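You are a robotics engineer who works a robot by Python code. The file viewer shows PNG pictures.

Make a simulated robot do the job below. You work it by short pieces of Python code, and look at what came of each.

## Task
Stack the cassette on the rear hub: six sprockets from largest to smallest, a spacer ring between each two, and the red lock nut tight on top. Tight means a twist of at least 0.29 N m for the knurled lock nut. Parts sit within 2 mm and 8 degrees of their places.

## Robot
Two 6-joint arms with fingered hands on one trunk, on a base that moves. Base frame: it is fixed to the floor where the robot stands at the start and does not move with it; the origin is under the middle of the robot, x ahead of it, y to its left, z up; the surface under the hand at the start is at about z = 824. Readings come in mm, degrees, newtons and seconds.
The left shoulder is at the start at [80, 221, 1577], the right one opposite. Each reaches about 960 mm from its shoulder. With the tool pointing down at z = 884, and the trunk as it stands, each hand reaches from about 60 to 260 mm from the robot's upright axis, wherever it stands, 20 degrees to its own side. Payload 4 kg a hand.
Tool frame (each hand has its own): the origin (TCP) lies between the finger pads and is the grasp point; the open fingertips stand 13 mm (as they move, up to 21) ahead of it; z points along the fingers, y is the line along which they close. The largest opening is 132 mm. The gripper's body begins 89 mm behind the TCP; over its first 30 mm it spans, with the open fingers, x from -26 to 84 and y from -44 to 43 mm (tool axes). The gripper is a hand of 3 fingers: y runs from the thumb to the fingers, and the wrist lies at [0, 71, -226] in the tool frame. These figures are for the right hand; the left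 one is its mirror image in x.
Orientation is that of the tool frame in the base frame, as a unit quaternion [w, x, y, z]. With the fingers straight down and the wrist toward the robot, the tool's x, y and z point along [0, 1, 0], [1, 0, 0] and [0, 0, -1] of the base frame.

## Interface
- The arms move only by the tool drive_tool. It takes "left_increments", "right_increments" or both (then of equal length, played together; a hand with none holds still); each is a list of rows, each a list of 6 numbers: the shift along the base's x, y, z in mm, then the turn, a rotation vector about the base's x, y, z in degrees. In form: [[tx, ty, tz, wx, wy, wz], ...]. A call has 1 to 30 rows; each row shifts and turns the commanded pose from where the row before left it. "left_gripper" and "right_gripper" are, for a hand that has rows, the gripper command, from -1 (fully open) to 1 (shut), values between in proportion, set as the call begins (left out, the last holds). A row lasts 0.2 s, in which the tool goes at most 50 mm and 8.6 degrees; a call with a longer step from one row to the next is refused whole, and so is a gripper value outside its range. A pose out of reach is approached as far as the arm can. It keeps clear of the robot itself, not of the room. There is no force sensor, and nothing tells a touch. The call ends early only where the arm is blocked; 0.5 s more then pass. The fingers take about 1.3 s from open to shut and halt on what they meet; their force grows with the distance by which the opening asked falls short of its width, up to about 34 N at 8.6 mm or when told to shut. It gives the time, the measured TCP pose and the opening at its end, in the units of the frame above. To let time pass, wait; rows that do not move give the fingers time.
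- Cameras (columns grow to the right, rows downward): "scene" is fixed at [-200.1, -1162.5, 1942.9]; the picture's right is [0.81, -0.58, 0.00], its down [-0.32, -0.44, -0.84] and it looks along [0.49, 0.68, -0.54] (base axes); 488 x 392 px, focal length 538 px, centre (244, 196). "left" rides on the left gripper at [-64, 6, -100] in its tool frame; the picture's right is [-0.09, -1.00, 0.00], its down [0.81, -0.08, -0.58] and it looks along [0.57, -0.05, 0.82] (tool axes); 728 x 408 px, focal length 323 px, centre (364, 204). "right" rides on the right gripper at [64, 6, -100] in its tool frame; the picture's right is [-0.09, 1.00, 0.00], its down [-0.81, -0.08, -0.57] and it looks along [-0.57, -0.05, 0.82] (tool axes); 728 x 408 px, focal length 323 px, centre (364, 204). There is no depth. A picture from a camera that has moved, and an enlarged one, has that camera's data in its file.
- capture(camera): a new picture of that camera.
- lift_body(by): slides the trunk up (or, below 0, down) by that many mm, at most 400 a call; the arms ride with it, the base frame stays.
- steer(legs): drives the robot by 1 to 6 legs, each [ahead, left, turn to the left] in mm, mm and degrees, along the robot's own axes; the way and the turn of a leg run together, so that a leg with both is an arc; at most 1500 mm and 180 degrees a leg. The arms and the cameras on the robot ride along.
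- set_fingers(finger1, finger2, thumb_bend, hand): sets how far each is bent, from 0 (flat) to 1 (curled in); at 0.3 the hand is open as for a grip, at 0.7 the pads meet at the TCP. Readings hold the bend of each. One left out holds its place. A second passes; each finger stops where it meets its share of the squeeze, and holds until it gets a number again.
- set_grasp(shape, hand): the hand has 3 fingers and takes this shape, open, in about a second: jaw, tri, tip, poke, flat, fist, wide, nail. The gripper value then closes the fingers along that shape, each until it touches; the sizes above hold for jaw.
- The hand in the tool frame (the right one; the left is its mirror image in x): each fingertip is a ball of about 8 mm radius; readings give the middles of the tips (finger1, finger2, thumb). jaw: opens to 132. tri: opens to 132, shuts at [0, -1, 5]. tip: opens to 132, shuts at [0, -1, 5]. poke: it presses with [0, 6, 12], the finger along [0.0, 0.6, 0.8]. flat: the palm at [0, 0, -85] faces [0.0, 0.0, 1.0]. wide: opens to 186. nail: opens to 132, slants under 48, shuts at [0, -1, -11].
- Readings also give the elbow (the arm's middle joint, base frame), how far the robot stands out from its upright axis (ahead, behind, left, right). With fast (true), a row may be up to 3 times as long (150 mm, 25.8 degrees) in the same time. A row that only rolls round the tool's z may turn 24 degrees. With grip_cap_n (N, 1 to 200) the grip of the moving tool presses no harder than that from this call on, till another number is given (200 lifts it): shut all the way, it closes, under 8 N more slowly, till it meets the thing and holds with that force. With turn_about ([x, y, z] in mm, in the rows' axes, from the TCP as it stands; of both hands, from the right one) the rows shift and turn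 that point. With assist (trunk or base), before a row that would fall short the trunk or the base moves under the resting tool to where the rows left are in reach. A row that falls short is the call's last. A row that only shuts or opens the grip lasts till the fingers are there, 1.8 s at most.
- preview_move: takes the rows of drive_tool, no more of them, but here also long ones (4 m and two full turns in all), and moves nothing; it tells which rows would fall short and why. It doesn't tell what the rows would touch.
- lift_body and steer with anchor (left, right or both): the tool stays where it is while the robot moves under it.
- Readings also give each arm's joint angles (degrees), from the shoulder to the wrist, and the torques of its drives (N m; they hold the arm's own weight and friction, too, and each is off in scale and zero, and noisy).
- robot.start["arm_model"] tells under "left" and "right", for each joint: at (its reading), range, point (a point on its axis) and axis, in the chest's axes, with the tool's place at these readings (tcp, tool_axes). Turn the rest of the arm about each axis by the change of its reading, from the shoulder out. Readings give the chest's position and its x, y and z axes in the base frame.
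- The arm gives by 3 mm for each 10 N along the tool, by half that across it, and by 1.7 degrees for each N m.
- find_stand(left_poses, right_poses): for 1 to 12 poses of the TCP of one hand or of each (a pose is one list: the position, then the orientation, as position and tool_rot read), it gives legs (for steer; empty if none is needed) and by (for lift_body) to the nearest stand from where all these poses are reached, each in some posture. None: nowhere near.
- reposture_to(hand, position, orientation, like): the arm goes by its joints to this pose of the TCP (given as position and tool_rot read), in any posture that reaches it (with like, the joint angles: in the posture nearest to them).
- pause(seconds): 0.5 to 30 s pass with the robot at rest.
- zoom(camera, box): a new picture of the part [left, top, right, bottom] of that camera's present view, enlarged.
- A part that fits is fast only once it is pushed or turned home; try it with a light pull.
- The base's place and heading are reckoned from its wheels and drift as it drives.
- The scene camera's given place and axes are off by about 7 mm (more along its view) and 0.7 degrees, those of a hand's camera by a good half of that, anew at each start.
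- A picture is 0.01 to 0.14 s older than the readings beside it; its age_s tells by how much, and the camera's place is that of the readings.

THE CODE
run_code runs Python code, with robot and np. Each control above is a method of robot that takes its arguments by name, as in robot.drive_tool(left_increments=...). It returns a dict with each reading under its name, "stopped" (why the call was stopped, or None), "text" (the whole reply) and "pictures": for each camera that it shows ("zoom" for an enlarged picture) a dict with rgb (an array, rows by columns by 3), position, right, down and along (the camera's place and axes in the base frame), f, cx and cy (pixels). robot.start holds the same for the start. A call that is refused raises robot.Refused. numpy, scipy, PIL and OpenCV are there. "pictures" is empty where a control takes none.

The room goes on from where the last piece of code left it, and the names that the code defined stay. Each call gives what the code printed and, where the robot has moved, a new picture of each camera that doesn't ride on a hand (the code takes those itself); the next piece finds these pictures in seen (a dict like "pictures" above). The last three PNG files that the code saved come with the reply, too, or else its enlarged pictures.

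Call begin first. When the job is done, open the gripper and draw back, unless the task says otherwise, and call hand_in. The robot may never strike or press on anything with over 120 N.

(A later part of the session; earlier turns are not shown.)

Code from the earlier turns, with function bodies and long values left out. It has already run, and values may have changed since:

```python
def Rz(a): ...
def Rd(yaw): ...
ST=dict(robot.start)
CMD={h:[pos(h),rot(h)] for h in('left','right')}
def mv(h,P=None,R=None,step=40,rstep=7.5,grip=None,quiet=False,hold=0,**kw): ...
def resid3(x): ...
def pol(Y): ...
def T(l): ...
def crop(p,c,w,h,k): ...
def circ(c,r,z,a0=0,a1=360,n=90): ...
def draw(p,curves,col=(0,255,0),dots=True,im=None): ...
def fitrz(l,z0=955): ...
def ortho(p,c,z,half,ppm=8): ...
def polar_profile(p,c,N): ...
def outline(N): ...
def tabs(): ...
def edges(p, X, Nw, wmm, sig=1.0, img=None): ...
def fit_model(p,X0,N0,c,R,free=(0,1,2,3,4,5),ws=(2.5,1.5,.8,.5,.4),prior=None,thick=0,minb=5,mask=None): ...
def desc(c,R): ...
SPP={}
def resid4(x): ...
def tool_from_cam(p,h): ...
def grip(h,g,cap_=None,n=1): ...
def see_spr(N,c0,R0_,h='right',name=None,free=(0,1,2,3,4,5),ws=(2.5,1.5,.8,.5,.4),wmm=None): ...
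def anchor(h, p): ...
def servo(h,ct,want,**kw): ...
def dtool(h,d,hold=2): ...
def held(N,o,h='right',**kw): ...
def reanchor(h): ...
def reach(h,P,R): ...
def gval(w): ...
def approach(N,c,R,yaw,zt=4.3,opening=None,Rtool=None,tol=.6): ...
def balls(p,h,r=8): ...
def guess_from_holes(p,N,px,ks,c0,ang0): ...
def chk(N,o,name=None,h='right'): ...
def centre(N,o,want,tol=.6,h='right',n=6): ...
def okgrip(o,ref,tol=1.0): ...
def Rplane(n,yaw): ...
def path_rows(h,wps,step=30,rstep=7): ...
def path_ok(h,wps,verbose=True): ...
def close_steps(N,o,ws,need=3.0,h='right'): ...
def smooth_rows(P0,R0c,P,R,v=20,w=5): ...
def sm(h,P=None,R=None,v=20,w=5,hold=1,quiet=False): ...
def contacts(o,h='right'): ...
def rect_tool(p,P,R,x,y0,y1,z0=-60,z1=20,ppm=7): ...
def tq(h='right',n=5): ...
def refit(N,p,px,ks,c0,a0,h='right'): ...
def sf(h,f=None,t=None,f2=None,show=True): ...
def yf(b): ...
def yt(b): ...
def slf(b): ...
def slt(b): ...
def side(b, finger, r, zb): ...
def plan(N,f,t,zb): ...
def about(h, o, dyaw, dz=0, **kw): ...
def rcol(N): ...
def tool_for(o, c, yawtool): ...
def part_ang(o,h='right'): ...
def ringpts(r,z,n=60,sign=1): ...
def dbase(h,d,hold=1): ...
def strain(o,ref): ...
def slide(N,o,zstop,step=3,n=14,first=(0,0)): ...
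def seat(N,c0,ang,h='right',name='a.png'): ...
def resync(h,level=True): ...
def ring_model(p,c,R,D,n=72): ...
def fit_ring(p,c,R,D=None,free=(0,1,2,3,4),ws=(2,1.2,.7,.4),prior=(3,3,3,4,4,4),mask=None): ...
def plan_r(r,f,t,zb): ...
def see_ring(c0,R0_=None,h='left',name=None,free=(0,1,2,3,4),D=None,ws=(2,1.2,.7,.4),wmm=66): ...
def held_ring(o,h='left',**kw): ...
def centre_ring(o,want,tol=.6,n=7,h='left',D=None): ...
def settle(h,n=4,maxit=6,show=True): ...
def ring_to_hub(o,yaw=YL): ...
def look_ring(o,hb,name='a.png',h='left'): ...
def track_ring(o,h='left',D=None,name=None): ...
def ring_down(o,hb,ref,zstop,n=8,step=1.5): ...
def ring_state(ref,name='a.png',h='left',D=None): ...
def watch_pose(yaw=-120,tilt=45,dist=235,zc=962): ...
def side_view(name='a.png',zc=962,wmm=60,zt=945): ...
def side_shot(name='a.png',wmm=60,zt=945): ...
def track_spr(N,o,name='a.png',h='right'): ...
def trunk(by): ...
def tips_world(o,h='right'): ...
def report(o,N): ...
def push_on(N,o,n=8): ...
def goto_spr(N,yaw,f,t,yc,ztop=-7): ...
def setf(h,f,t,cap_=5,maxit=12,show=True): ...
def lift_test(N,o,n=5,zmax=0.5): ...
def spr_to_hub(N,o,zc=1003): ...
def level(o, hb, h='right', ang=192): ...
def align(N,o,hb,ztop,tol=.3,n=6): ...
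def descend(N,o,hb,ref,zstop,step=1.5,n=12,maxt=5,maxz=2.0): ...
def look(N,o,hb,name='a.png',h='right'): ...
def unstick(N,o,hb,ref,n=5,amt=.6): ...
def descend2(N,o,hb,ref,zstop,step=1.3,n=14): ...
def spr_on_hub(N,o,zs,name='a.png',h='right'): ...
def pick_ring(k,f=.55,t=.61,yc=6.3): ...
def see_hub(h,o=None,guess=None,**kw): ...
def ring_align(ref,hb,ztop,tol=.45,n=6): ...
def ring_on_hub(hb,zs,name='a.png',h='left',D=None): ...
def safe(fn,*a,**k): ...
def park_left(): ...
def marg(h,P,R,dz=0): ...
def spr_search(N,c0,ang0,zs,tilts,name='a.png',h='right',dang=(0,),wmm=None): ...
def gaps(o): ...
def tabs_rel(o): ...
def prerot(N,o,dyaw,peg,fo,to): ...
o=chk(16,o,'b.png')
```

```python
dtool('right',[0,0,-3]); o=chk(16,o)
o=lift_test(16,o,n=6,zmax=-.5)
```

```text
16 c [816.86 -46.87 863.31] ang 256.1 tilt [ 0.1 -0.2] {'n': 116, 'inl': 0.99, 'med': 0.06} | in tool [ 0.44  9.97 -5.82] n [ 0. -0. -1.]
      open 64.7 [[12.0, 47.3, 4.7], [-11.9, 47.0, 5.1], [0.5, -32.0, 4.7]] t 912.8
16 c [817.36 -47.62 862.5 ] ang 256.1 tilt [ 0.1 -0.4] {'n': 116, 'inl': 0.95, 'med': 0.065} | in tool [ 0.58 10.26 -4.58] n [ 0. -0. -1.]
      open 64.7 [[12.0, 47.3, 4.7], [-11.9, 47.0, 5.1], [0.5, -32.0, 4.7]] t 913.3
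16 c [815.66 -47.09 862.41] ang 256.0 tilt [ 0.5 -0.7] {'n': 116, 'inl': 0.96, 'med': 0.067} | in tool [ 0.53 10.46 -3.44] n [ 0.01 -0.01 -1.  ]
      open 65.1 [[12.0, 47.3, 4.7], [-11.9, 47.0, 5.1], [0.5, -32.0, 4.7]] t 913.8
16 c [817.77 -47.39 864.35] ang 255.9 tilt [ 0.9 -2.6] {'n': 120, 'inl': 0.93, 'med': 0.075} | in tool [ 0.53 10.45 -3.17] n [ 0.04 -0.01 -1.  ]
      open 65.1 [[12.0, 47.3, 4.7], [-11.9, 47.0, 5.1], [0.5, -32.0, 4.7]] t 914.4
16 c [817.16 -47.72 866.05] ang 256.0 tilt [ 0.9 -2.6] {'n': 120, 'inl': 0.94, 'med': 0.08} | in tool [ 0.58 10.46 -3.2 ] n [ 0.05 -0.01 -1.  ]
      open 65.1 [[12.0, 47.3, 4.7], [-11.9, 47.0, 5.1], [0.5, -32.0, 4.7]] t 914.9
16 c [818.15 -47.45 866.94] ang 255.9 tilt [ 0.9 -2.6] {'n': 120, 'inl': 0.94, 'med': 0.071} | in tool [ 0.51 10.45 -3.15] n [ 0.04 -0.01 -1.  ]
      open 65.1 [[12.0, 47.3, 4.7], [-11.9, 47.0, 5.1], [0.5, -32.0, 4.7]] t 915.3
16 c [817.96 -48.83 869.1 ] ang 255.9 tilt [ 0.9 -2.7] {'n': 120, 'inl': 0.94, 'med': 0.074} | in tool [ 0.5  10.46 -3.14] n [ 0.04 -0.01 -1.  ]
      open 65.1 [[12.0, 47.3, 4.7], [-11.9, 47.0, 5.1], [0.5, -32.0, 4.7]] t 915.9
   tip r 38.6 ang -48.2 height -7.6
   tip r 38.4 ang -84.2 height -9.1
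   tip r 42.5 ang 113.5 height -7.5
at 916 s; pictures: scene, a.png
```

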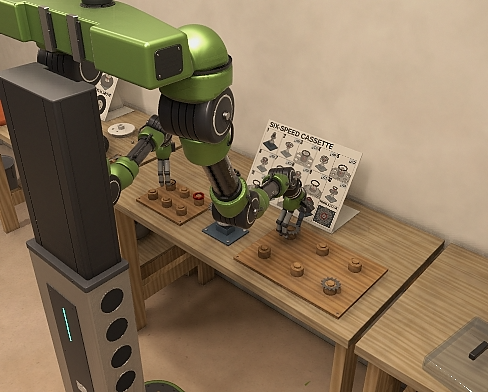

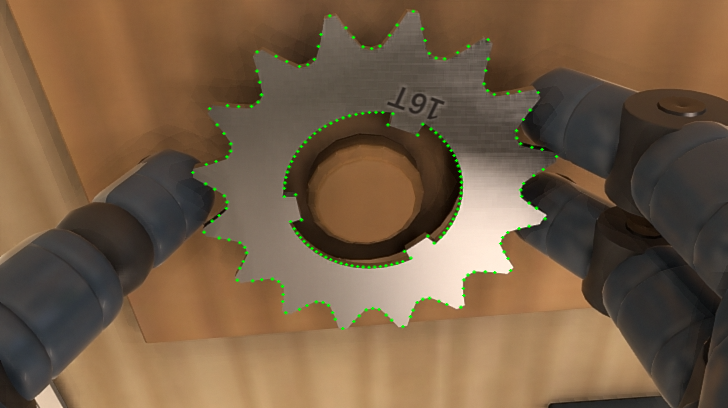

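```python
o,hb=spr_to_hub(16,o,zc=1000)
o,hb=look(16,o,hb)
o,hb=align(16,o,hb,971,tol=.8,n=2)
o,hb=align(16,o,hb,966.3)
ref=o
```

```text
place yaw -233.97993347041987
worst margin 5.7 [ -44.   33.    0.   63.  -39. -109.  -80.]
16 c [816.58 -46.5  894.92] ang 256.0 tilt [ 1.  -2.6] {'n': 120, 'inl': 0.93, 'med': 0.072} | in tool [ 0.49 10.44 -3.07] n [ 0.05 -0.01 -1.  ]
16 c [ 785.07  -13.84 1001.  ] ang 236.9 tilt [ 0.  -0.9] {'n': 120, 'inl': 0.88, 'med': 0.076} | in tool [ 0.46 10.42 -2.93] n [ 0.06 -0.01 -1.  ]
right t 925.4 cmd [667.19 112.96 996.93] yaw 126.0 err [-1.19  2.74  0.47] [0.01 0.   0.23] open 65.1 q [ -44.   32.    0.   64.  -40. -110.  -80.]
right t 926.9 cmd [667.19 112.96 976.93] yaw 126.0 err [-2.79  1.24  0.57] [0.01 0.   0.23] open 65.1 q [ -44.   32.    0.   61.  -39. -107.  -78.]
16 c [657.6  121.67 979.72] ang 192.3 tilt [-0.5 -0.4] {'n': 114, 'inl': 0.94, 'med': 0.074} | in tool [ 0.45 10.47 -2.98] n [ 0.06 -0.01 -1.  ]
hub fixed-z [660.72 120.83   0.  ] free-z [660.73 120.83  -0.02] {'n': 84, 'inl': 0.96, 'med': 0.05} | part->hub [ 3.13 -0.84] (fixed-z [ 3.11 -0.85]) part top z 979.7 ang 192.3 tilt [-0.5 -0.4]
16 c [657.61 121.67 979.71] ang 192.4 tilt [-0.4 -0.4] {'n': 114, 'inl': 0.92, 'med': 0.072} | in tool [ 0.45 10.46 -2.96] n [ 0.06 -0.01 -1.  ]
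hub fixed-z [660.72 120.83   0.  ] free-z [660.7  120.82   0.03] {'n': 84, 'inl': 0.98, 'med': 0.045} | part->hub [ 3.1  -0.85] (fixed-z [ 3.11 -0.84]) part top z 979.7 ang 192.4 tilt [-0.4 -0.4]
16 c [659.43 122.6  970.59] ang 192.5 tilt [-0.5 -0.5] {'n': 117, 'inl': 0.94, 'med': 0.074} | in tool [ 0.31 10.44 -2.82] n [ 0.06 -0.01 -1.  ]
hub fixed-z [661.68 122.74   0.  ] free-z [661.41 122.52   0.57] {'n': 108, 'inl': 0.98, 'med': 0.046} | part->hub [ 1.98 -0.08] (fixed-z [2.25 0.14]) part top z 970.0 ang 192.5 tilt [-0.5 -0.5]
16 c [660.99 122.33 972.47] ang 192.3 tilt [-0.4 -0.5] {'n': 118, 'inl': 0.97, 'med': 0.07} | in tool [ 0.32 10.44 -2.83] n [ 0.06 -0.01 -1.  ]
hub fixed-z [661.88 122.87   0.  ] free-z [661.34 122.39   1.17] {'n': 101, 'inl': 0.92, 'med': 0.051} | part->hub [0.35 0.06] (fixed-z [0.89 0.54]) part top z 971.3 ang 192.3 tilt [-0.4 -0.5]
16 c [660.61 120.73 967.73] ang 192.3 tilt [-0.2 -0.5] {'n': 118, 'inl': 0.84, 'med': 0.073} | in tool [ 0.19 10.45 -2.78] n [ 0.05 -0.01 -1.  ]
hub fixed-z [660.83 122.23   0.  ] free-z [660.1  121.56   1.53] {'n': 108, 'inl': 0.99, 'med': 0.037} | part->hub [-0.5   0.83] (fixed-z [0.23 1.49]) part top z 966.2 ang 192.3 tilt [-0.2 -0.5]
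16 c [660.18 121.23 968.08] ang 192.4 tilt [-0.2 -0.3] {'n': 119, 'inl': 0.78, 'med': 0.061} | in tool [ 0.11 10.46 -2.75] n [ 0.05 -0.01 -1.  ]
hub fixed-z [661.23 121.88   0.  ] free-z [660.26 121.02   1.98] {'n': 108, 'inl': 1.0, 'med': 0.039} | part->hub [ 0.08 -0.22] (fixed-z [1.05 0.65]) part top z 966.1 ang 192.4 tilt [-0.2 -0.3]
16 c [659.79 120.87 968.27] ang 192.4 tilt [-0.5 -0.5] {'n': 119, 'inl': 0.93, 'med': 0.08} | in tool [ 0.27 10.44 -2.81] n [ 0.06 -0.01 -1.  ]
hub fixed-z [661.25 121.86   0.  ] free-z [660.28 121.01   1.97] {'n': 108, 'inl': 1.0, 'med': 0.033} | part->hub [0.49 0.13] (fixed-z [1.47 0.99]) part top z 966.3 ang 192.4 tilt [-0.5 -0.5]
at 930 s; pictures: scene, a.png
```

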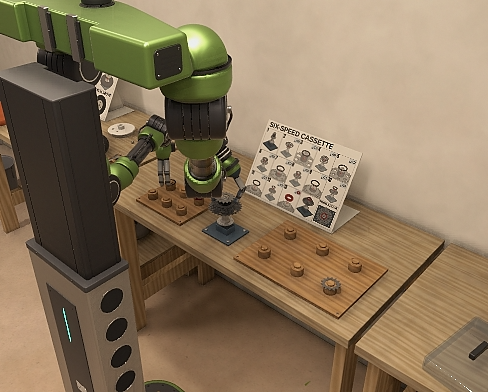

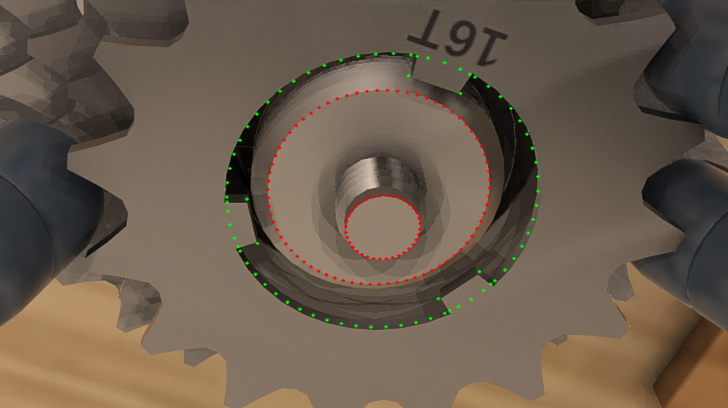

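```python
o,hb=descend2(16,o,hb,ref,961.6,step=1.2,n=9)
```

```text
16 c [660.97 121.19 964.34] ang 192.4 tilt [-0.2 -0.3] {'n': 119, 'inl': 0.93, 'med': 0.072} | in tool [ 0.23 10.47 -2.79] n [ 0.05 -0.01 -1.  ]
hub fixed-z [660.67 121.69   0.  ] free-z [660.59 121.62   0.19] {'n': 108, 'inl': 1.0, 'med': 0.032} | part->hub [-0.38  0.43] (fixed-z [-0.3  0.5]) part top z 964.1 ang 192.4 tilt [-0.2 -0.3]
     strain [0.01 0.27]
16 c [661.16 121.16 965.27] ang 192.3 tilt [-0.2 -0.4] {'n': 118, 'inl': 0.85, 'med': 0.062} | in tool [ 0.17 10.48 -2.82] n [ 0.05 -0.01 -1.  ]
hub fixed-z [661.86 122.71   0.  ] free-z [660.83 121.76   2.08] {'n': 108, 'inl': 1.0, 'med': 0.034} | part->hub [-0.33  0.6 ] (fixed-z [0.7  1.55]) part top z 963.2 ang 192.3 tilt [-0.2 -0.4]
     strain [-0.01  0.35]
16 c [661.27 121.66 963.03] ang 192.4 tilt [ 0.1 -0.3] {'n': 116, 'inl': 0.92, 'med': 0.07} | in tool [ 0.34 10.49 -2.83] n [ 0.05 -0.01 -1.  ]
hub fixed-z [661.38 122.49   0.  ] free-z [661.02 122.17   0.74] {'n': 108, 'inl': 1.0, 'med': 0.035} | part->hub [-0.24  0.51] (fixed-z [0.11 0.84]) part top z 962.3 ang 192.4 tilt [ 0.1 -0.3]
     strain [-0.03  0.45]
16 c [661.36 122.1  963.1 ] ang 192.4 tilt [-0.2 -0.4] {'n': 118, 'inl': 0.96, 'med': 0.067} | in tool [ 0.28 10.46 -2.83] n [ 0.05 -0.01 -1.  ]
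hub fixed-z [662.61 122.92   0.  ] free-z [661.76 122.18   1.64] {'n': 107, 'inl': 1.0, 'med': 0.035} | part->hub [0.41 0.08] (fixed-z [1.25 0.82]) part top z 961.5 ang 192.4 tilt [-0.2 -0.4]
     strain [-0.02  0.23]
at 933 s; pictures: scene, a.png
```

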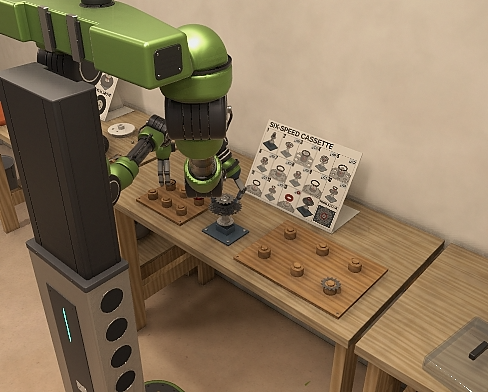

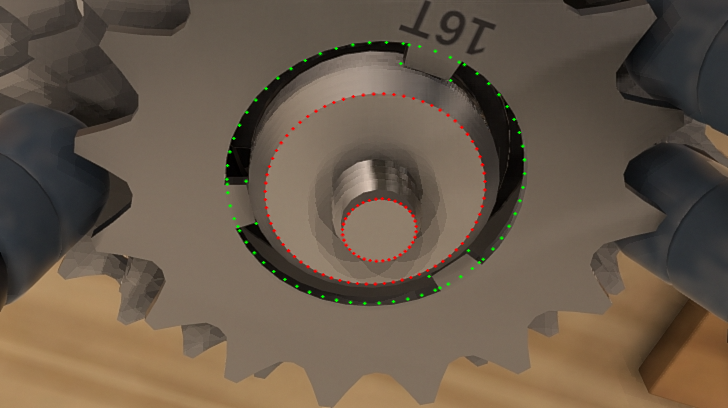

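```python
setf('right',.41,.50,cap_=200)
o=spr_search(16,np.array([661.5,122,951.]),192,[950.5,956],[(0,0),(0,8),(0,-8),(8,0),(-8,0)],name='a.png')
hb=see_hub('right',o)
```

```text
fingers [0.41, 0.41, 0.5] [[12.5, 55.0, 5.3], [-12.7, 55.1, 5.4], [0.0, -41.3, 4.4]] 82.7 t 935.1
16 c [661.93 121.62 951.47] ang 192.3 tilt [-0.2 -0.3] {'n': 120, 'inl': 0.9, 'med': 0.061} high side 52 by 0.3
16 c [661.93 121.62 951.47] ang 192.3 tilt [-0.2 -0.3] {'n': 120, 'inl': 0.9, 'med': 0.061} high side 52 by 0.3
16 c [661.93 121.62 951.47] ang 192.3 tilt [-0.2 -0.3] {'n': 120, 'inl': 0.9, 'med': 0.061} high side 52 by 0.3
hub fixed-z [662.78 122.93   0.  ] free-z [661.91 122.16   1.7 ] {'n': 108, 'inl': 0.95, 'med': 0.04} | part->hub [-0.02  0.55] (fixed-z [0.86 1.32]) part top z 949.8 ang 192.3 tilt [-0.2 -0.3]
at 935 s; pictures: scene, a.png
```

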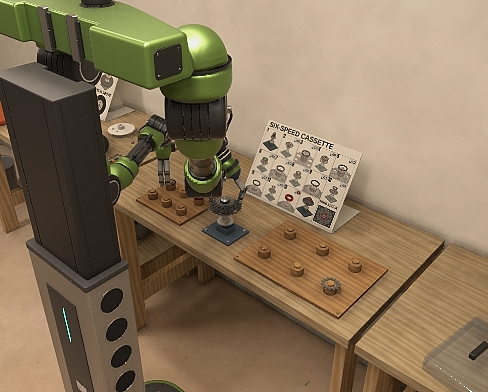

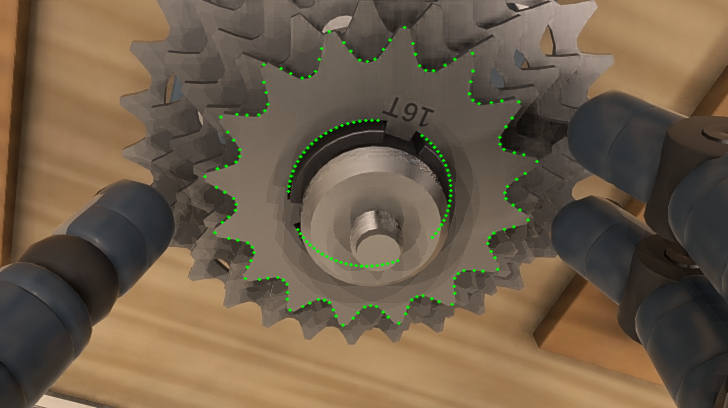

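```python
reanchor('right'); safe(mv,'right',CMD['right'][0]+[0,0,50],quiet=True)
safe(mv,'right',[770,-190,1000],Rd(150)); reanchor('right')
o=pick_ring(5)
```

```text
right t 938.8 cmd [ 770. -190. 1000.] yaw 150.0 err [ 2.3 -2.8 -2.5] [ 0.11 -0.2  -0.16] open 82.8 q [  -8.    8.    0.  101.  -30.  -81. -133.]
fingers [0.49, 0.49, 0.56] [[-12.2, 42.0, 4.8], [12.2, 42.3, 5.8], [0.1, -32.7, 5.3]] 61.1 t 941.5
worst margin 14.9 [  25.   17.    0.   82.  -15.  -61. -157.]
ring c [643.13 475.17 863.49] tilt [0. 0.] {'n': 144, 'inl': 0.99, 'med': 0.026} | in tool [-3.26  5.99 34.84] n [-0. -0. -1.] open 61.1
ring c [643.65 475.24 864.91] tilt [0. 0.] {'n': 144, 'inl': 1.0, 'med': 0.032} | in tool [ 0.38  6.49 17.82] n [-0. -0. -1.] open 61.1
ring c [642.69 474.78 864.19] tilt [0. 0.] {'n': 144, 'inl': 1.0, 'med': 0.032} | in tool [ 0.27  8.12 -8.56] n [-0. -0. -1.] open 61.1
ring c [643.71 475.15 863.72] tilt [0. 0.] {'n': 144, 'inl': 1.0, 'med': 0.027} | in tool [ 0.01  7.19 -8.58] n [ 0. -0. -1.] open 61.1
ring c [643.44 474.89 864.43] tilt [0. 0.] {'n': 144, 'inl': 0.99, 'med': 0.032} | in tool [ 0.85  6.17 -7.69] n [ 0. -0. -1.] open 61.1
ring c [643.8  477.29 864.97] tilt [0. 0.] {'n': 144, 'inl': 0.99, 'med': 0.032} | in tool [ 0.71  5.31 -7.74] n [-0. -0. -1.] open 61.1
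ring c [644.75 474.73 865.31] tilt [0. 0.] {'n': 144, 'inl': 1.0, 'med': 0.026} | in tool [ 0.2   6.66 -8.03] n [ 0. -0. -1.] open 61.1
fingers [0.55, 0.55, 0.61] [[-12.1, 33.4, 6.1], [12.2, 32.0, 6.4], [0.3, -23.5, 4.8]] 43.0 t 952.1
ring c [644.75 474.78 865.39] tilt [ 0.1 -0.1] {'n': 143, 'inl': 0.97, 'med': 0.028} | in tool [ 0.17  6.6  -8.11] n [ 0. -0. -1.] open 43.0
ring c [642.83 474.38 865.33] tilt [ 0.1 -0.1] {'n': 141, 'inl': 0.98, 'med': 0.026} | in tool [-0.06  6.66 -6.52] n [ 0. -0. -1.] open 43.0
ring c [643.19 475.21 865.14] tilt [ 0.3 -0.1] {'n': 142, 'inl': 0.96, 'med': 0.025} | in tool [-0.34  6.57 -4.6 ] n [ 0.01 -0.   -1.  ] open 43.0
ring c [643.41 476.09 867.69] tilt [ 0.3 -0. ] {'n': 141, 'inl': 0.96, 'med': 0.039} | in tool [-0.19  6.53 -4.24] n [ 0.01 -0.01 -1.  ] open 43.0
ring c [642.37 475.37 868.52] tilt [0.5 0. ] {'n': 142, 'inl': 0.92, 'med': 0.048} | in tool [-0.29  6.5  -4.37] n [ 0.01 -0.01 -1.  ] open 43.0
ring c [643.52 475.98 870.32] tilt [ 0.5 -0.1] {'n': 142, 'inl': 0.92, 'med': 0.041} | in tool [-0.28  6.51 -4.39] n [ 0.01 -0.01 -1.  ] open 43.0
ring c [644.04 475.04 870.84] tilt [ 0.5 -0. ] {'n': 143, 'inl': 0.95, 'med': 0.04} | in tool [-0.29  6.5  -4.4 ] n [ 0.01 -0.01 -1.  ] open 43.0
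at 956 s; pictures: scene, a.png
```

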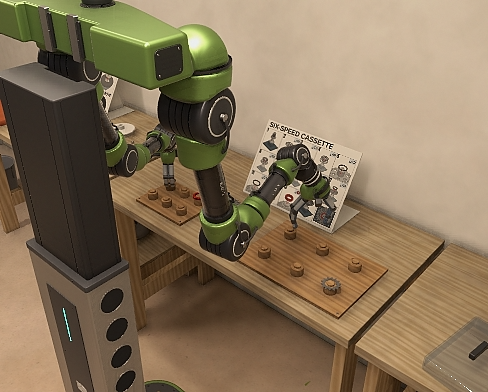

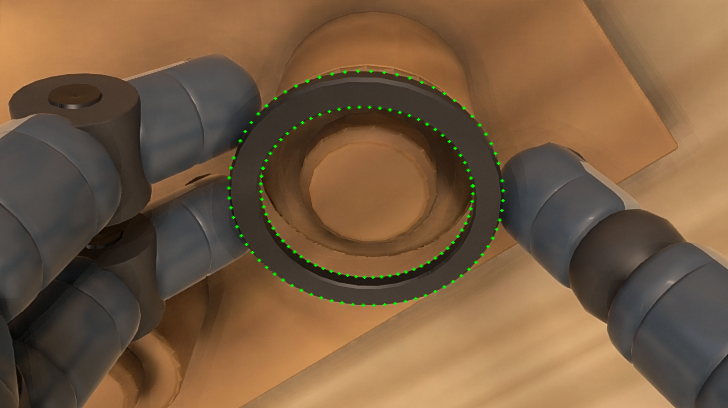

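```python
o=ring_to_hub(o); ref=o
hb=see_hub('left',ref,rbore=17.8,wmm=56)
hb=ring_align(ref,hb,973,tol=1,n=3)
hb=ring_align(ref,hb,968.8,tol=.35,n=7)
print(ST['left_fingertips'],ST['left_position'])
ring_state(ref,'b.png');
```

```text
worst margin 14.6 [  24.   17.    0.   88.  -14.  -67. -157.]
ring c [ 649.22  465.47 1001.73] tilt [-0.2 -0.4] {'n': 143, 'inl': 0.97, 'med': 0.03} | in tool [-0.3   6.51 -4.45] n [ 0.01 -0.   -1.  ] open 43.0
left t 965.2 cmd [664.56 126.53 995.64] yaw -123.0 err [-0.06 -0.43  2.66] [ 0.24 -0.07  0.59] open 43.0 q [ -21.    6.    0.  104.  -37.  -90. -119.]
left t 967.3 cmd [664.56 126.53 975.64] yaw -123.0 err [ 1.14 -2.53  1.46] [ 0.24 -0.07  0.59] open 43.0 q [ -21.    5.    0.  101.  -37.  -87. -117.]
ring c [662.14 118.97 982.64] tilt [-0.4 -0.5] {'n': 139, 'inl': 0.9, 'med': 0.04} | in tool [-0.19  6.52 -4.36] n [ 0.01 -0.   -1.  ] open 43.0
hub fixed-z [664.03 119.96   0.  ] free-z [663.04 120.52   1.68] {'n': 79, 'inl': 0.94, 'med': 0.047} | part->hub [0.91 1.55] (fixed-z [1.89 0.99]) part top z 981.0 ang 359.9 tilt [-0.4 -0.5]
hub fixed-z [663.75 120.21   0.  ] free-z [662.03 121.33   2.92] {'n': 106, 'inl': 0.93, 'med': 0.057} | part->hub [ 0.48 -0.04] (fixed-z [ 2.21 -1.16]) part top z 971.3 ang 359.9 tilt [-0.4 -0.4]
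hub fixed-z [664.28 120.7    0.  ] free-z [662.24 121.81   3.34] {'n': 107, 'inl': 0.91, 'med': 0.061} | part->hub [0.76 0.05] (fixed-z [ 2.8  -1.06]) part top z 973.1 ang 359.9 tilt [-0.3 -0.4]
hub fixed-z [662.8  120.36   0.  ] free-z [661.43 121.22   2.14] {'n': 108, 'inl': 0.98, 'med': 0.046} | part->hub [0.31 0.08] (fixed-z [ 1.67 -0.78]) part top z 968.6 ang 359.9 tilt [-0.4 -0.4]
[[-12.1, 33.4, 6.1], [12.2, 32.0, 6.4], [0.3, -23.5, 4.8]] [665.4, 126.8, 967.6]
as carried: centre [661.1 121.1 970.7] match 0.66 of 134
at 970 s; pictures: scene, a.png, b.png
```

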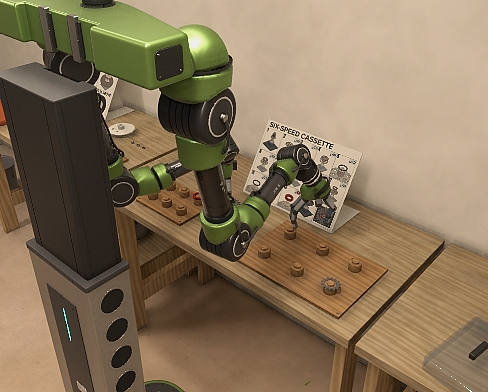

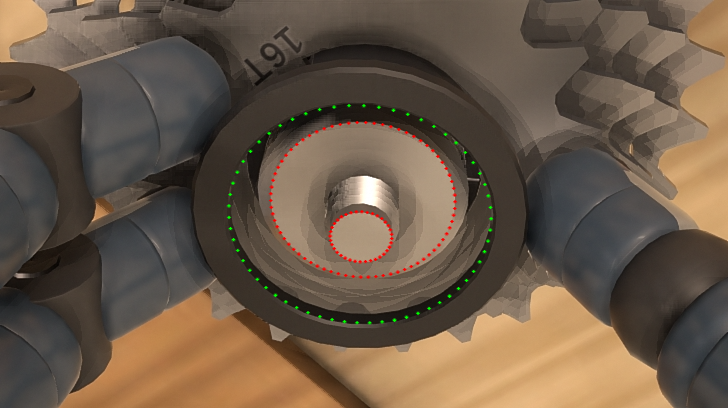

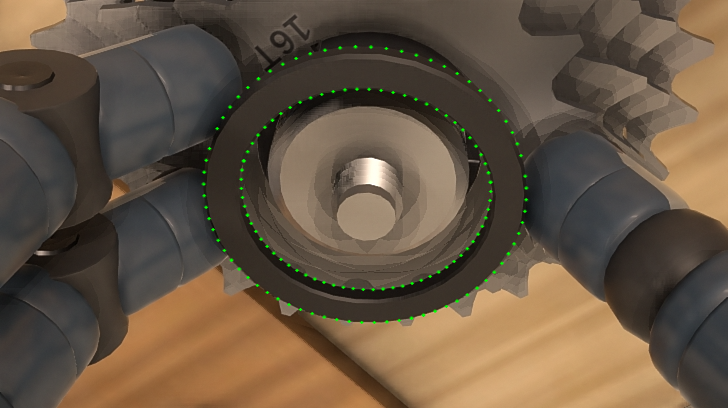

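```python
setf('left',.49,.55,cap_=200)
hb=see_hub('left',ref,rbore=17.8,wmm=56)
og=ring_on_hub(hb,[952.5,955,958])
```

```text
fingers [0.49, 0.49, 0.56] [[-12.4, 42.4, 6.0], [12.8, 41.6, 6.0], [-0.1, -33.8, 5.1]] 62.9 t 972.1
hub fixed-z [663.   120.35   0.  ] free-z [661.47 121.31   2.48] {'n': 108, 'inl': 0.94, 'med': 0.056} | part->hub [0.54 0.17] (fixed-z [ 2.07 -0.79]) part top z 968.2 ang 359.9 tilt [-0.4 -0.4]
ring off [-0.6  0.3] top z (hub frame) 952.8 tilt [-0.  -0.3] high side 83 {'n': 126, 'inl': 0.79, 'med': 0.082}
ring off [-0.4  0.3] top z (hub frame) 953.5 tilt [ 3.5 -2. ] high side 151 {'n': 122, 'inl': 0.7, 'med': 0.131}
ring off [-0.4  0.3] top z (hub frame) 953.5 tilt [ 3.5 -2. ] high side 151 {'n': 123, 'inl': 0.68, 'med': 0.132}
at 972 s; pictures: scene, a.png
```

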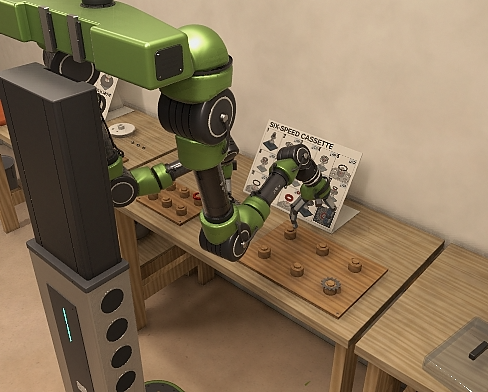

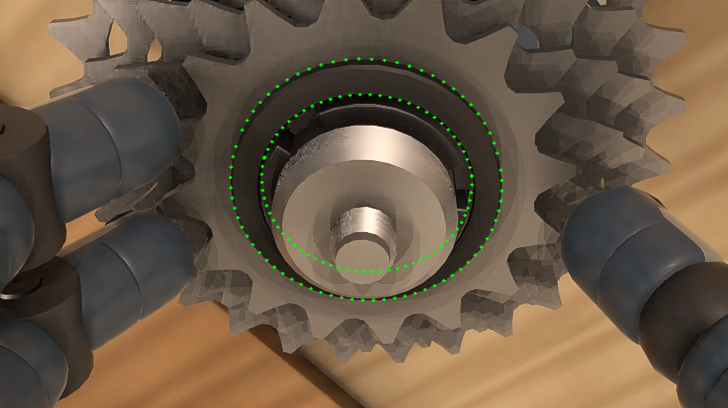

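```python
reanchor('left'); safe(mv,'left',CMD['left'][0]+[0,0,45],quiet=True); side_view('b.png'); park_left()
reanchor('right'); SPP[14][:2]=[734.4,-330]
setf('right',.45,.55,cap_=200)
o=goto_spr(14,161,.45,.55,10.2,ztop=-9.0)
o=held(14,o,name='a.png'); contacts(o)
```

```text
worst margin 24.2 [ -20.    6.    0.  105.  -36.  -91. -122.]
left t 975.9 cmd [563.24 184.9  936.64] yaw -120.0 err [-0.74  1.8  -0.54] [-0.25  0.48  0.63] open 62.9 q [  11.  -29.    0.  113.    5.  -27. -129.]
fingers [0.45, 0.45, 0.54] [[12.0, 50.3, 5.4], [-11.8, 50.2, 4.9], [-0.4, -34.2, 3.7]] 69.9 t 982.3
worst margin 11.1 [  13.   -2.    0.  105.  -13.  -65. -161.]
right t 984.8 cmd [ 744.04 -333.32  960.  ] yaw 161.0 err [-1.94  1.52  6.  ] [ 0.39 -0.15  0.2 ] open 69.7 q [  13.   -2.    0.  107.  -12.  -66. -161.]
t: 984.8
left_position: [576.6, 375.2, 960.3]
left_tool_rot: [0.0, 0.96, -0.281, 0.001]
left_opening: 62.9
left_shape: fingers
left_bend: [0.49, 0.49, 0.56]
left_fingertips: [[-12.4, 42.4, 6.0], [12.8, 41.6, 6.0], [-0.1, -33.8, 5.1]]
left_joint angles: [18.3, -1.5, 0.0, 105.2, -18.3, -67.7, -151.5]
left_joint torques: [0.23, 9.14, -0.16, 6.98, -0.18, 0.42, 0.13]
left_elbow: [240.8, 142.7, 1141.9]

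Traceback (most recent call last):
  File "code182", line 4, in <module>
    o=goto_spr(14,161,.45,.55,10.2,ztop=-9.0)
  File "code109", line 11, in goto_spr
    for P_,R_ in wps: mv('right',P_,R_,step=30,hold=1,quiet=True)
                      ~~^^^^^^^^^^^^^^^^^^^^^^^^^^^^^^^^^^^^^^^^^
  File "code18", line 16, in mv
    print(r['text'][:400]); raise RuntimeError('move off target')
                            ^^^^^^^^^^^^^^^^^^^^^^^^^^^^^^^^^^^^^
RuntimeError: move off target
at 985 s; pictures: scene, b.png
```

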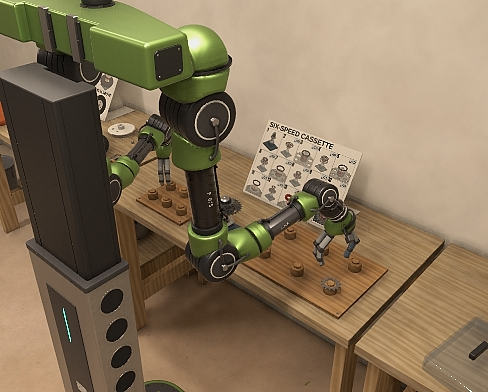

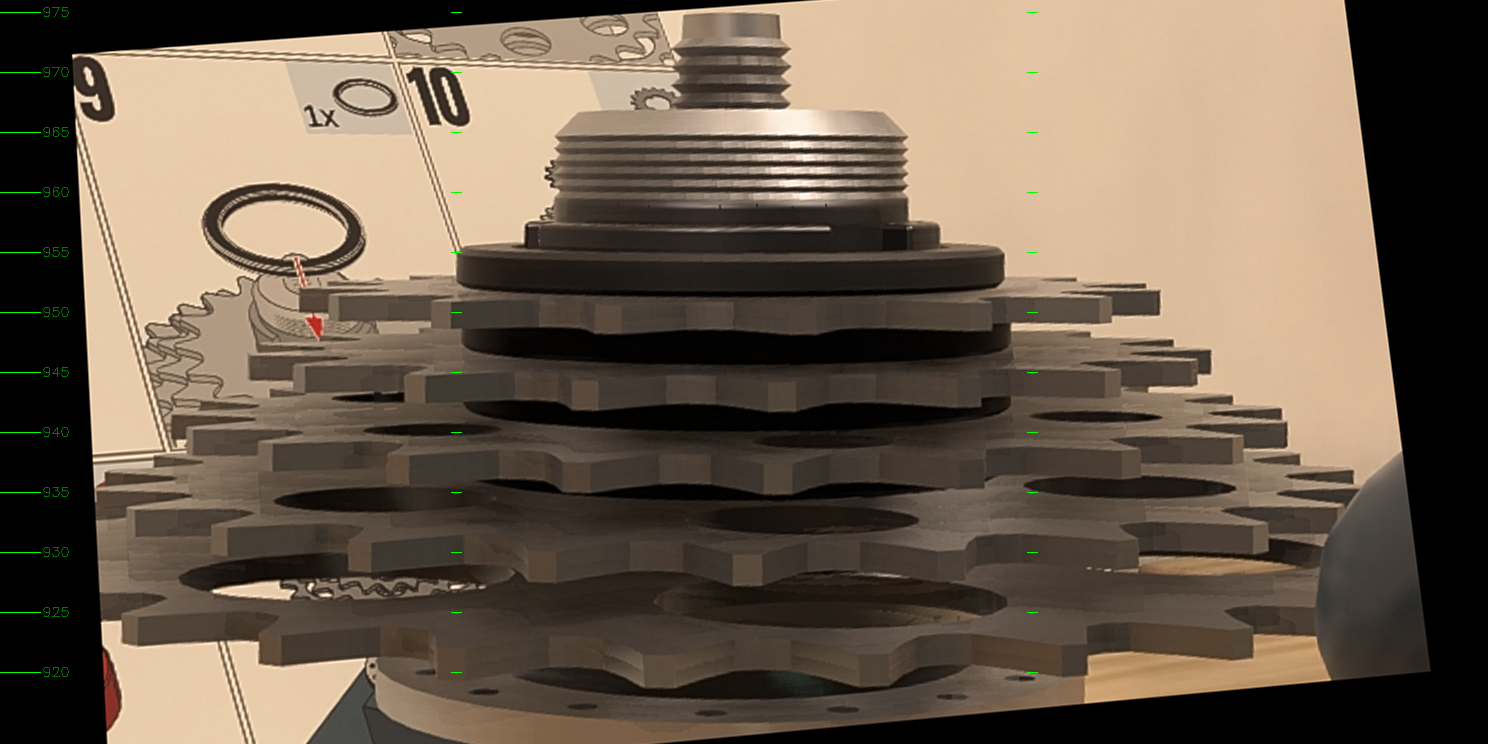

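```python
o=goto_spr(14,161,.45,.55,10.2,ztop=-9.0)
o=held(14,o,name='a.png'); contacts(o)
```

```text
worst margin 11.4 [  13.   -2.    0.  105.  -13.  -66. -161.]
settled [0.45, 0.45, 0.54] [[12.0, 50.3, 5.4], [-11.8, 50.2, 4.9], [-0.4, -34.2, 3.7]] 69.7 988.4
14 c [ 734.53 -330.22  861.39] ang 322.0 tilt [-0.1 -0.5] {'n': 100, 'inl': 0.95, 'med': 0.068} | in tool [-2.23  9.54 29.41] n [ 0.01 -0.   -1.  ]
14 c [ 733.84 -328.91  861.78] ang 321.9 tilt [-0.  -0.6] {'n': 99, 'inl': 0.96, 'med': 0.069} | in tool [ 0.7  10.59 15.72] n [ 0.01 -0.   -1.  ]
14 c [ 733.91 -329.42  862.73] ang 321.9 tilt [-0.2 -0.5] {'n': 99, 'inl': 0.94, 'med': 0.066} | in tool [-0.9  10.73 -9.47] n [ 0.  0. -1.]
14 c [ 735.18 -328.69  862.41] ang 322.1 tilt [-0.1 -0.5] {'n': 99, 'inl': 0.95, 'med': 0.064} | in tool [-0.84  9.36 -9.15] n [ 0. -0. -1.]
14 c [ 734.1  -328.68  862.32] ang 321.9 tilt [-0.1 -0.5] {'n': 99, 'inl': 0.96, 'med': 0.07} | in tool [-0.33 10.03 -9.86] n [ 0.  0. -1.]
14 c [ 734.42 -328.66  861.85] ang 321.9 tilt [-0.2 -0.5] {'n': 99, 'inl': 0.95, 'med': 0.068} | in tool [ 0.64  9.86 -8.51] n [ 0.  0. -1.]
14 c [ 734.58 -329.43  862.65] ang 321.9 tilt [-0.1 -0.4] {'n': 99, 'inl': 0.96, 'med': 0.066} | in tool [ 0.11 10.29 -9.17] n [ 0.  0. -1.]
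14 c [ 734.58 -329.46  862.68] ang 322.0 tilt [-0.1 -0.4] {'n': 99, 'inl': 0.96, 'med': 0.07} | in tool [ 0.13 10.29 -9.2 ] n [ 0.  0. -1.]
   tip r 41.8 ang -144.2 height -14.6
   tip r 41.6 ang -177.4 height -14.1
   tip r 44.5 ang 19.9 height -12.9
at 993 s; pictures: scene, a.png
```

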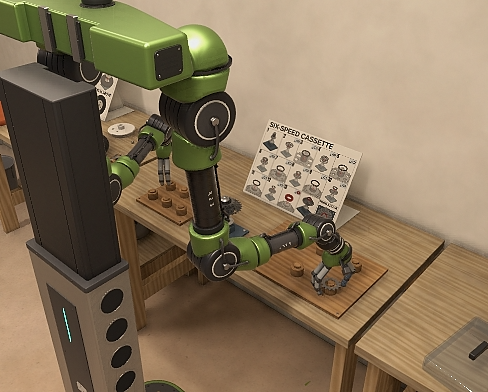

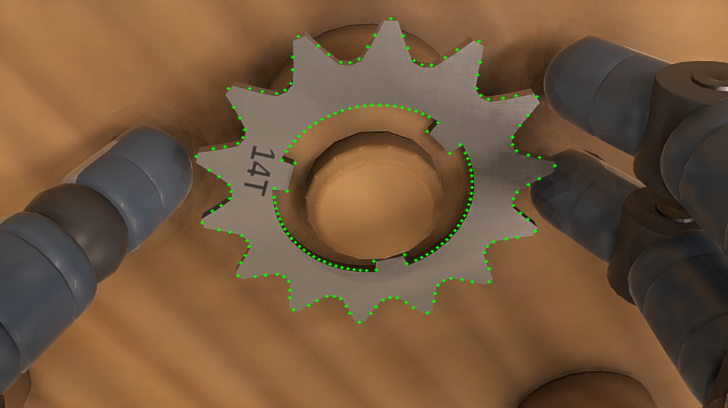

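```python
setf('right',.505,.595); o=chk(14,o,'b.png')
if np.abs(o['Rt'][:2,2]).max()<.05:
    o=lift_test(14,o,n=5,zmax=-1)
```

```text
fingers [0.5, 0.5, 0.58] [[12.4, 41.1, 4.3], [-12.5, 42.0, 5.5], [-0.1, -28.4, 3.9]] 54.9 t 996.8
14 c [ 734.43 -329.34  862.7 ] ang 322.0 tilt [-0.1 -0.4] {'n': 99, 'inl': 0.97, 'med': 0.083} | in tool [-0.18 10.67 -8.82] n [ 0.  0. -1.]
      open 54.9 [[12.4, 41.1, 4.3], [-12.5, 42.0, 5.5], [-0.1, -28.4, 3.9]] t 996.8
14 c [ 734.55 -327.72  861.21] ang 322.0 tilt [-0.1 -0.4] {'n': 99, 'inl': 0.97, 'med': 0.067} | in tool [-0.34 10.2  -8.32] n [ 0.  0. -1.]
      open 54.9 [[12.4, 41.1, 4.3], [-12.5, 42.0, 5.5], [-0.1, -28.4, 3.9]] t 997.4
14 c [ 733.97 -327.99  862.95] ang 322.0 tilt [-0.2 -0.4] {'n': 99, 'inl': 0.94, 'med': 0.064} | in tool [-0.64  9.51 -6.01] n [ 0.  0. -1.]
      open 54.9 [[12.4, 41.1, 4.3], [-12.5, 42.0, 5.5], [-0.1, -28.4, 3.9]] t 998.0
14 c [ 734.02 -328.45  863.96] ang 321.9 tilt [-1.7 -3.7] {'n': 98, 'inl': 0.99, 'med': 0.071} | in tool [-0.28 10.05 -4.6 ] n [ 0.07  0.01 -1.  ]
      open 54.9 [[12.4, 41.1, 4.3], [-12.5, 42.0, 5.5], [-0.1, -28.4, 3.9]] t 998.7
14 c [ 733.67 -328.46  864.18] ang 322.0 tilt [-2.  -4.3] {'n': 98, 'inl': 0.97, 'med': 0.071} | in tool [-0.29 10.   -4.52] n [ 0.08  0.01 -1.  ]
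      open 54.9 [[12.4, 41.1, 4.3], [-12.5, 42.0, 5.5], [-0.1, -28.4, 3.9]] t 999.1
14 c [ 735.08 -327.41  865.97] ang 322.0 tilt [-2.6 -5.4] {'n': 98, 'inl': 0.99, 'med': 0.063} | in tool [-0.26 10.   -4.46] n [ 0.1   0.01 -0.99]
      open 54.9 [[12.4, 41.1, 4.3], [-12.5, 42.0, 5.5], [-0.1, -28.4, 3.9]] t 999.6
STOP
   tip r 34.0 ang -137.5 height -7.1
   tip r 34.0 ang 179.9 height -10.7
   tip r 38.3 ang 17.7 height -8.8
at 1000 s; pictures: scene, b.png, a.png
```

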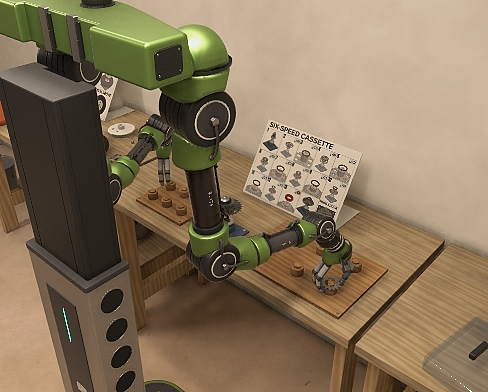

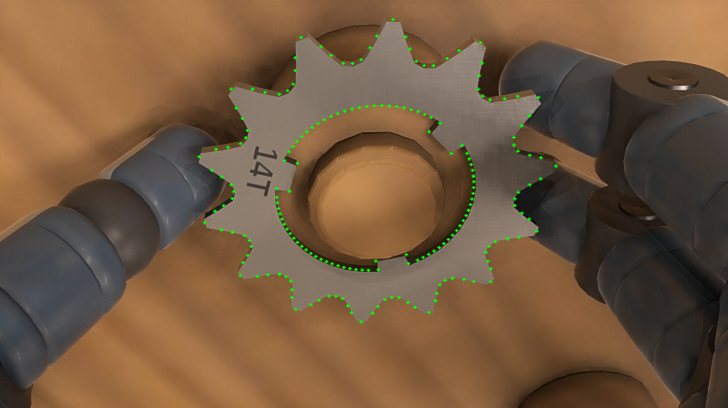

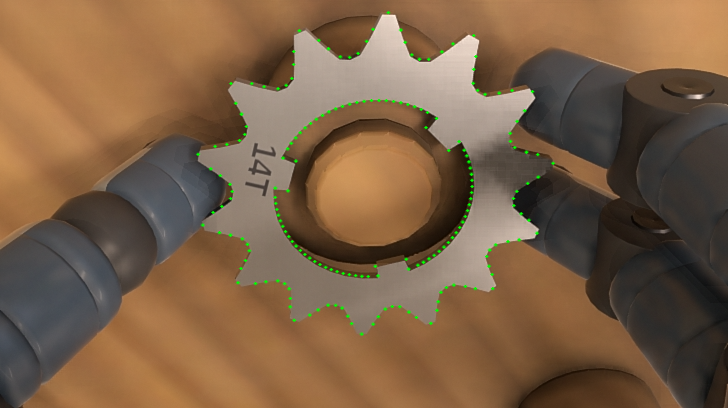

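```python
dtool('right',[0,0,-1.5],hold=2); o1=chk(14,o,'b.png')
if abs(o1['Rt'][0,2]-o['Rt'][0,2])<.025:
    o=prerot(14,o1,-86,[734.3,-329],.45,.55)
else: o=o1
```

```text
14 c [ 734.99 -328.58  867.19] ang 322.1 tilt [-2.5 -5.4] {'n': 98, 'inl': 0.99, 'med': 0.067} | in tool [-0.27  9.99 -4.44] n [ 0.1   0.01 -0.99]
      open 55.2 [[12.4, 41.1, 4.3], [-12.5, 42.0, 5.5], [-0.1, -28.4, 3.9]] t 1000.3
worst margin 16.6 [  7.  11.   0.  74. -38. -98. -72.]
14 c [ 734.41 -327.58  867.37] ang 300.4 tilt [-4.5 -4.1] {'n': 98, 'inl': 0.98, 'med': 0.064} | in tool [-0.29 10.   -4.4 ] n [ 0.1   0.01 -0.99]
      open 55.2 [[12.4, 41.1, 4.3], [-12.5, 42.0, 5.5], [-0.1, -28.4, 3.9]] t 1002.6
14 c [ 733.69 -328.32  866.12] ang 278.8 tilt [-5.6 -2.1] {'n': 98, 'inl': 0.98, 'med': 0.066} | in tool [-0.31 10.01 -4.37] n [ 0.1   0.01 -0.99]
      open 55.2 [[12.4, 41.1, 4.3], [-12.5, 42.0, 5.5], [-0.1, -28.4, 3.9]] t 1004.7
14 c [ 731.63 -328.22  867.6 ] ang 257.6 tilt [-6.  0.] {'n': 98, 'inl': 0.98, 'med': 0.067} | in tool [-0.31 10.   -4.36] n [ 0.1   0.01 -0.99]
      open 55.2 [[12.4, 41.1, 4.3], [-12.5, 42.0, 5.5], [-0.1, -28.4, 3.9]] t 1006.8
14 c [ 733.32 -329.14  865.82] ang 235.8 tilt [-5.6  2.4] {'n': 98, 'inl': 0.98, 'med': 0.067} | in tool [-0.32 10.   -4.34] n [ 0.1   0.01 -0.99]
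      open 55.2 [[12.4, 41.1, 4.3], [-12.5, 42.0, 5.5], [-0.1, -28.4, 3.9]] t 1008.9
14 c [ 734.11 -328.54  864.04] ang 235.8 tilt [-5.6  2.3] {'n': 98, 'inl': 0.98, 'med': 0.071} | in tool [-0.31 10.   -4.35] n [ 0.1   0.01 -0.99]
      open 55.2 [[12.4, 41.1, 4.3], [-12.5, 42.0, 5.5], [-0.1, -28.4, 3.9]] t 1009.4
14 c [ 734.56 -328.52  863.93] ang 235.8 tilt [-2.6  1.2] {'n': 99, 'inl': 0.97, 'med': 0.071} | in tool [-0.35 10.04 -4.59] n [ 0.05  0.   -1.  ]
      open 54.9 [[12.4, 41.1, 4.3], [-12.5, 42.0, 5.5], [-0.1, -28.4, 3.9]] t 1010.3
14 c [ 732.89 -327.86  862.78] ang 235.6 tilt [-0.5  0. ] {'n': 99, 'inl': 0.95, 'med': 0.065} | in tool [-0.36 10.12 -5.04] n [ 0.01 -0.01 -1.  ]
      open 54.9 [[12.4, 41.1, 4.3], [-12.5, 42.0, 5.5], [-0.1, -28.4, 3.9]] t 1011.0
14 c [ 732.82 -328.06  863.23] ang 235.8 tilt [-0.5  0.2] {'n': 99, 'inl': 0.95, 'med': 0.068} | in tool [ 0.68  9.71 -6.18] n [ 0.01 -0.   -1.  ]
      open 54.9 [[12.4, 41.1, 4.3], [-12.5, 42.0, 5.5], [-0.1, -28.4, 3.9]] t 1011.7
14 c [ 733.75 -328.51  862.72] ang 235.7 tilt [-0.4  0. ] {'n': 99, 'inl': 0.97, 'med': 0.061} | in tool [ 1.24  9.88 -7.64] n [ 0.01 -0.   -1.  ]
      open 54.9 [[12.4, 41.1, 4.3], [-12.5, 42.0, 5.5], [-0.1, -28.4, 3.9]] t 1012.3
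fingers [0.45, 0.45, 0.55] [[12.2, 48.6, 5.2], [-11.6, 49.7, 5.3], [-0.7, -33.1, 3.4]] 68.1 t 1014.9
14 c [ 733.68 -328.55  862.78] ang 235.8 tilt [-0.4  0. ] {'n': 99, 'inl': 0.94, 'med': 0.06} | in tool [ 1.12 10.   -7.92] n [ 0.01 -0.   -1.  ]
      open 68.1 [[12.2, 48.6, 5.2], [-11.6, 49.7, 5.3], [-0.7, -33.1, 3.4]] t 1014.9
at 1015 s; pictures: scene, b.png, a.png
```

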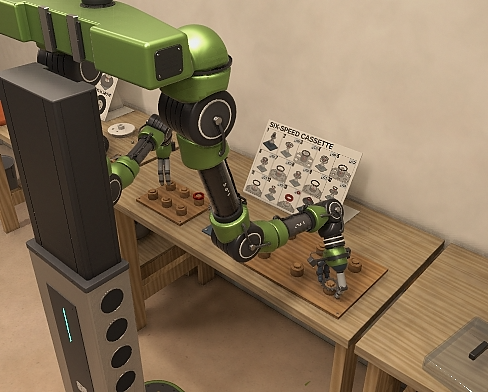

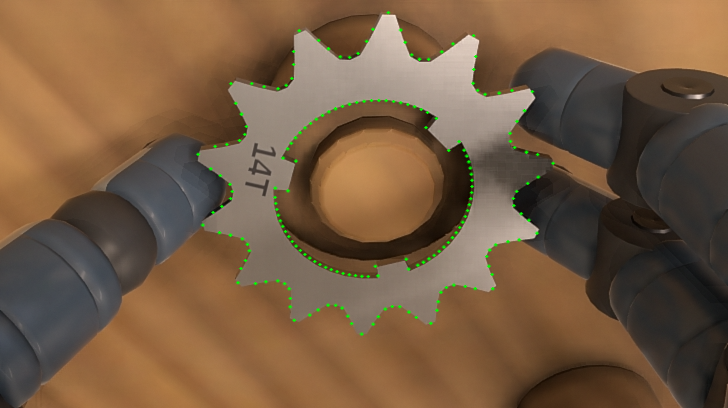

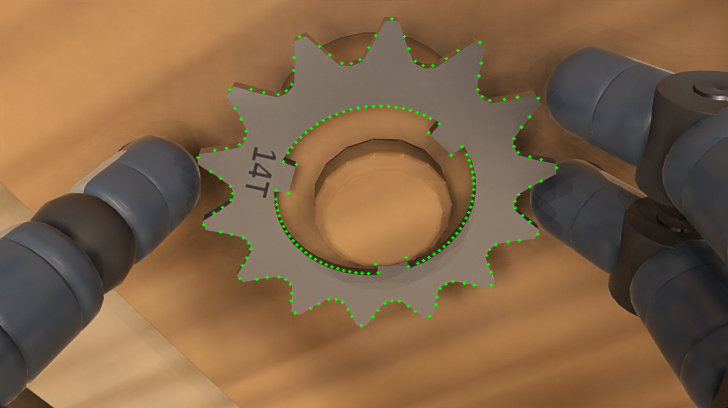

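```python
setf('right',.43,.53,cap_=200)
trunk(30); reanchor('left'); reanchor('right')
SPP[14]=np.array([733.7,-328.6,862,235.8])
Rg=Rd(161); P1=SPP[14][:3]-Rg@[0,10,25]
print(path_ok('right',[(P1,Rg)]))
safe(sm,'right',P1,Rg,w=7)
o=see_spr(14,SPP[14][:3],Rz(235.8),ws=(4,2.5,1.5,.8,.5))
dtool('right',o['ct']-[0,10,14]); o=centre(14,o,[0,10.1,-9],tol=.7,n=7)
setf('right',.45,.55); setf('right',.505,.595); o=chk(14,o,'b.png')
```

```text
fingers [0.43, 0.43, 0.53] [[12.1, 52.0, 5.1], [-11.7, 52.0, 4.2], [-0.3, -37.0, 4.0]] 75.2 t 1017.5
chest [188.6, -102.9, 1547.2] err [ 0.04 -0.6  -0.63] [-0.59  1.64  0.24]
worst margin 16.6 [  13.   -2.    0.   88.  -16.  -49. -155.]
16.569218547377005
right t 1023.0 cmd [ 743.16 -331.86  887.  ] yaw 161.0 err [-0.56  0.96  0.6 ] [ 0.32 -0.05 -0.12] open 75.2 q [  13.   -2.    0.   89.  -15.  -49. -156.]
14 c [ 734.06 -328.51  862.36] ang 235.8 tilt [-0.2 -0.6] {'n': 109, 'inl': 0.87, 'med': 0.083} | in tool [ 2.05  9.4  25.66] n [ 0.01 -0.   -1.  ]
14 c [ 732.57 -330.67  861.74] ang 235.8 tilt [-0.1 -0.5] {'n': 106, 'inl': 0.83, 'med': 0.081} | in tool [ 1.06 10.79 13.36] n [ 0. -0. -1.]
14 c [ 732.81 -329.47  862.47] ang 235.7 tilt [-0.1 -0.3] {'n': 103, 'inl': 0.87, 'med': 0.074} | in tool [-0.94 10.45 -8.7 ] n [ 0. -0. -1.]
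14 c [ 733.71 -330.54  861.97] ang 235.8 tilt [-0.1 -0.5] {'n': 102, 'inl': 0.89, 'med': 0.069} | in tool [ 0.19  9.98 -9.09] n [ 0. -0. -1.]
fingers [0.45, 0.45, 0.54] [[12.5, 50.3, 4.6], [-11.7, 49.9, 5.4], [0.0, -34.0, 4.2]] 69.9 t 1028.4
fingers [0.5, 0.5, 0.59] [[11.9, 40.2, 4.8], [-11.8, 41.0, 4.8], [0.2, -26.9, 3.8]] 54.5 t 1031.1
14 c [ 733.74 -330.63  862.01] ang 235.8 tilt [-0.1 -0.4] {'n': 103, 'inl': 0.85, 'med': 0.073} | in tool [ 0.35  9.8  -9.12] n [ 0. -0. -1.]
      open 54.5 [[11.9, 40.2, 4.8], [-11.8, 41.0, 4.8], [0.2, -26.9, 3.8]] t 1031.1
at 1031 s; pictures: scene, b.png
```

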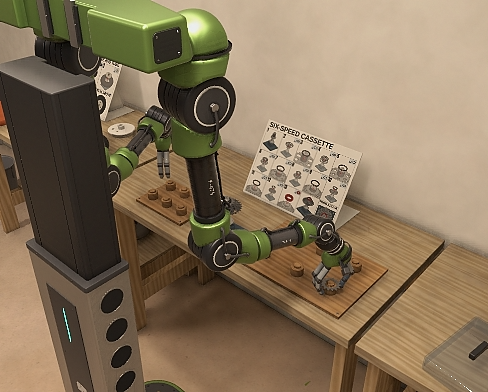

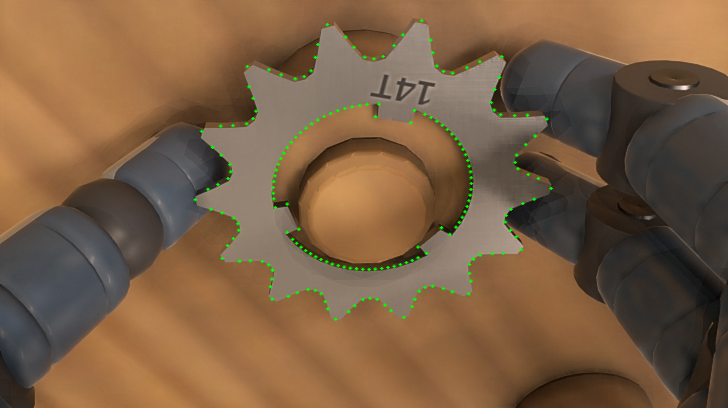

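```python
o=lift_test(14,o,n=7,zmax=-1)
```

```text
14 c [ 731.79 -329.28  862.74] ang 235.4 tilt [-0.1 -0.4] {'n': 104, 'inl': 0.9, 'med': 0.078} | in tool [-0.41  9.2  -7.37] n [ 0. -0. -1.]
      open 54.5 [[11.9, 40.2, 4.8], [-11.8, 41.0, 4.8], [0.2, -26.9, 3.8]] t 1031.8
14 c [ 732.6  -330.4   862.73] ang 235.2 tilt [-0.1 -0.4] {'n': 103, 'inl': 0.91, 'med': 0.068} | in tool [-0.81  9.75 -6.16] n [ 0. -0. -1.]
      open 54.5 [[11.9, 40.2, 4.8], [-11.8, 41.0, 4.8], [0.2, -26.9, 3.8]] t 1032.3
14 c [ 732.74 -329.06  863.46] ang 235.1 tilt [-0.9 -2.5] {'n': 106, 'inl': 0.87, 'med': 0.072} | in tool [-0.71  9.88 -5.71] n [ 0.04 -0.   -1.  ]
      open 54.5 [[11.9, 40.2, 4.8], [-11.8, 41.0, 4.8], [0.2, -26.9, 3.8]] t 1032.9
14 c [ 732.97 -330.02  864.66] ang 234.9 tilt [-2.7 -5.7] {'n': 108, 'inl': 0.9, 'med': 0.069} | in tool [-0.6   9.87 -5.43] n [ 0.1   0.01 -0.99]
      open 54.5 [[11.9, 40.2, 4.8], [-11.8, 41.0, 4.8], [0.2, -26.9, 3.8]] t 1033.3
STOP
   tip r 33.3 ang -50.2 height -8.6
   tip r 32.8 ang -92.0 height -11.0
   tip r 36.7 ang 103.2 height -9.5
at 1033 s; pictures: scene, a.png
```

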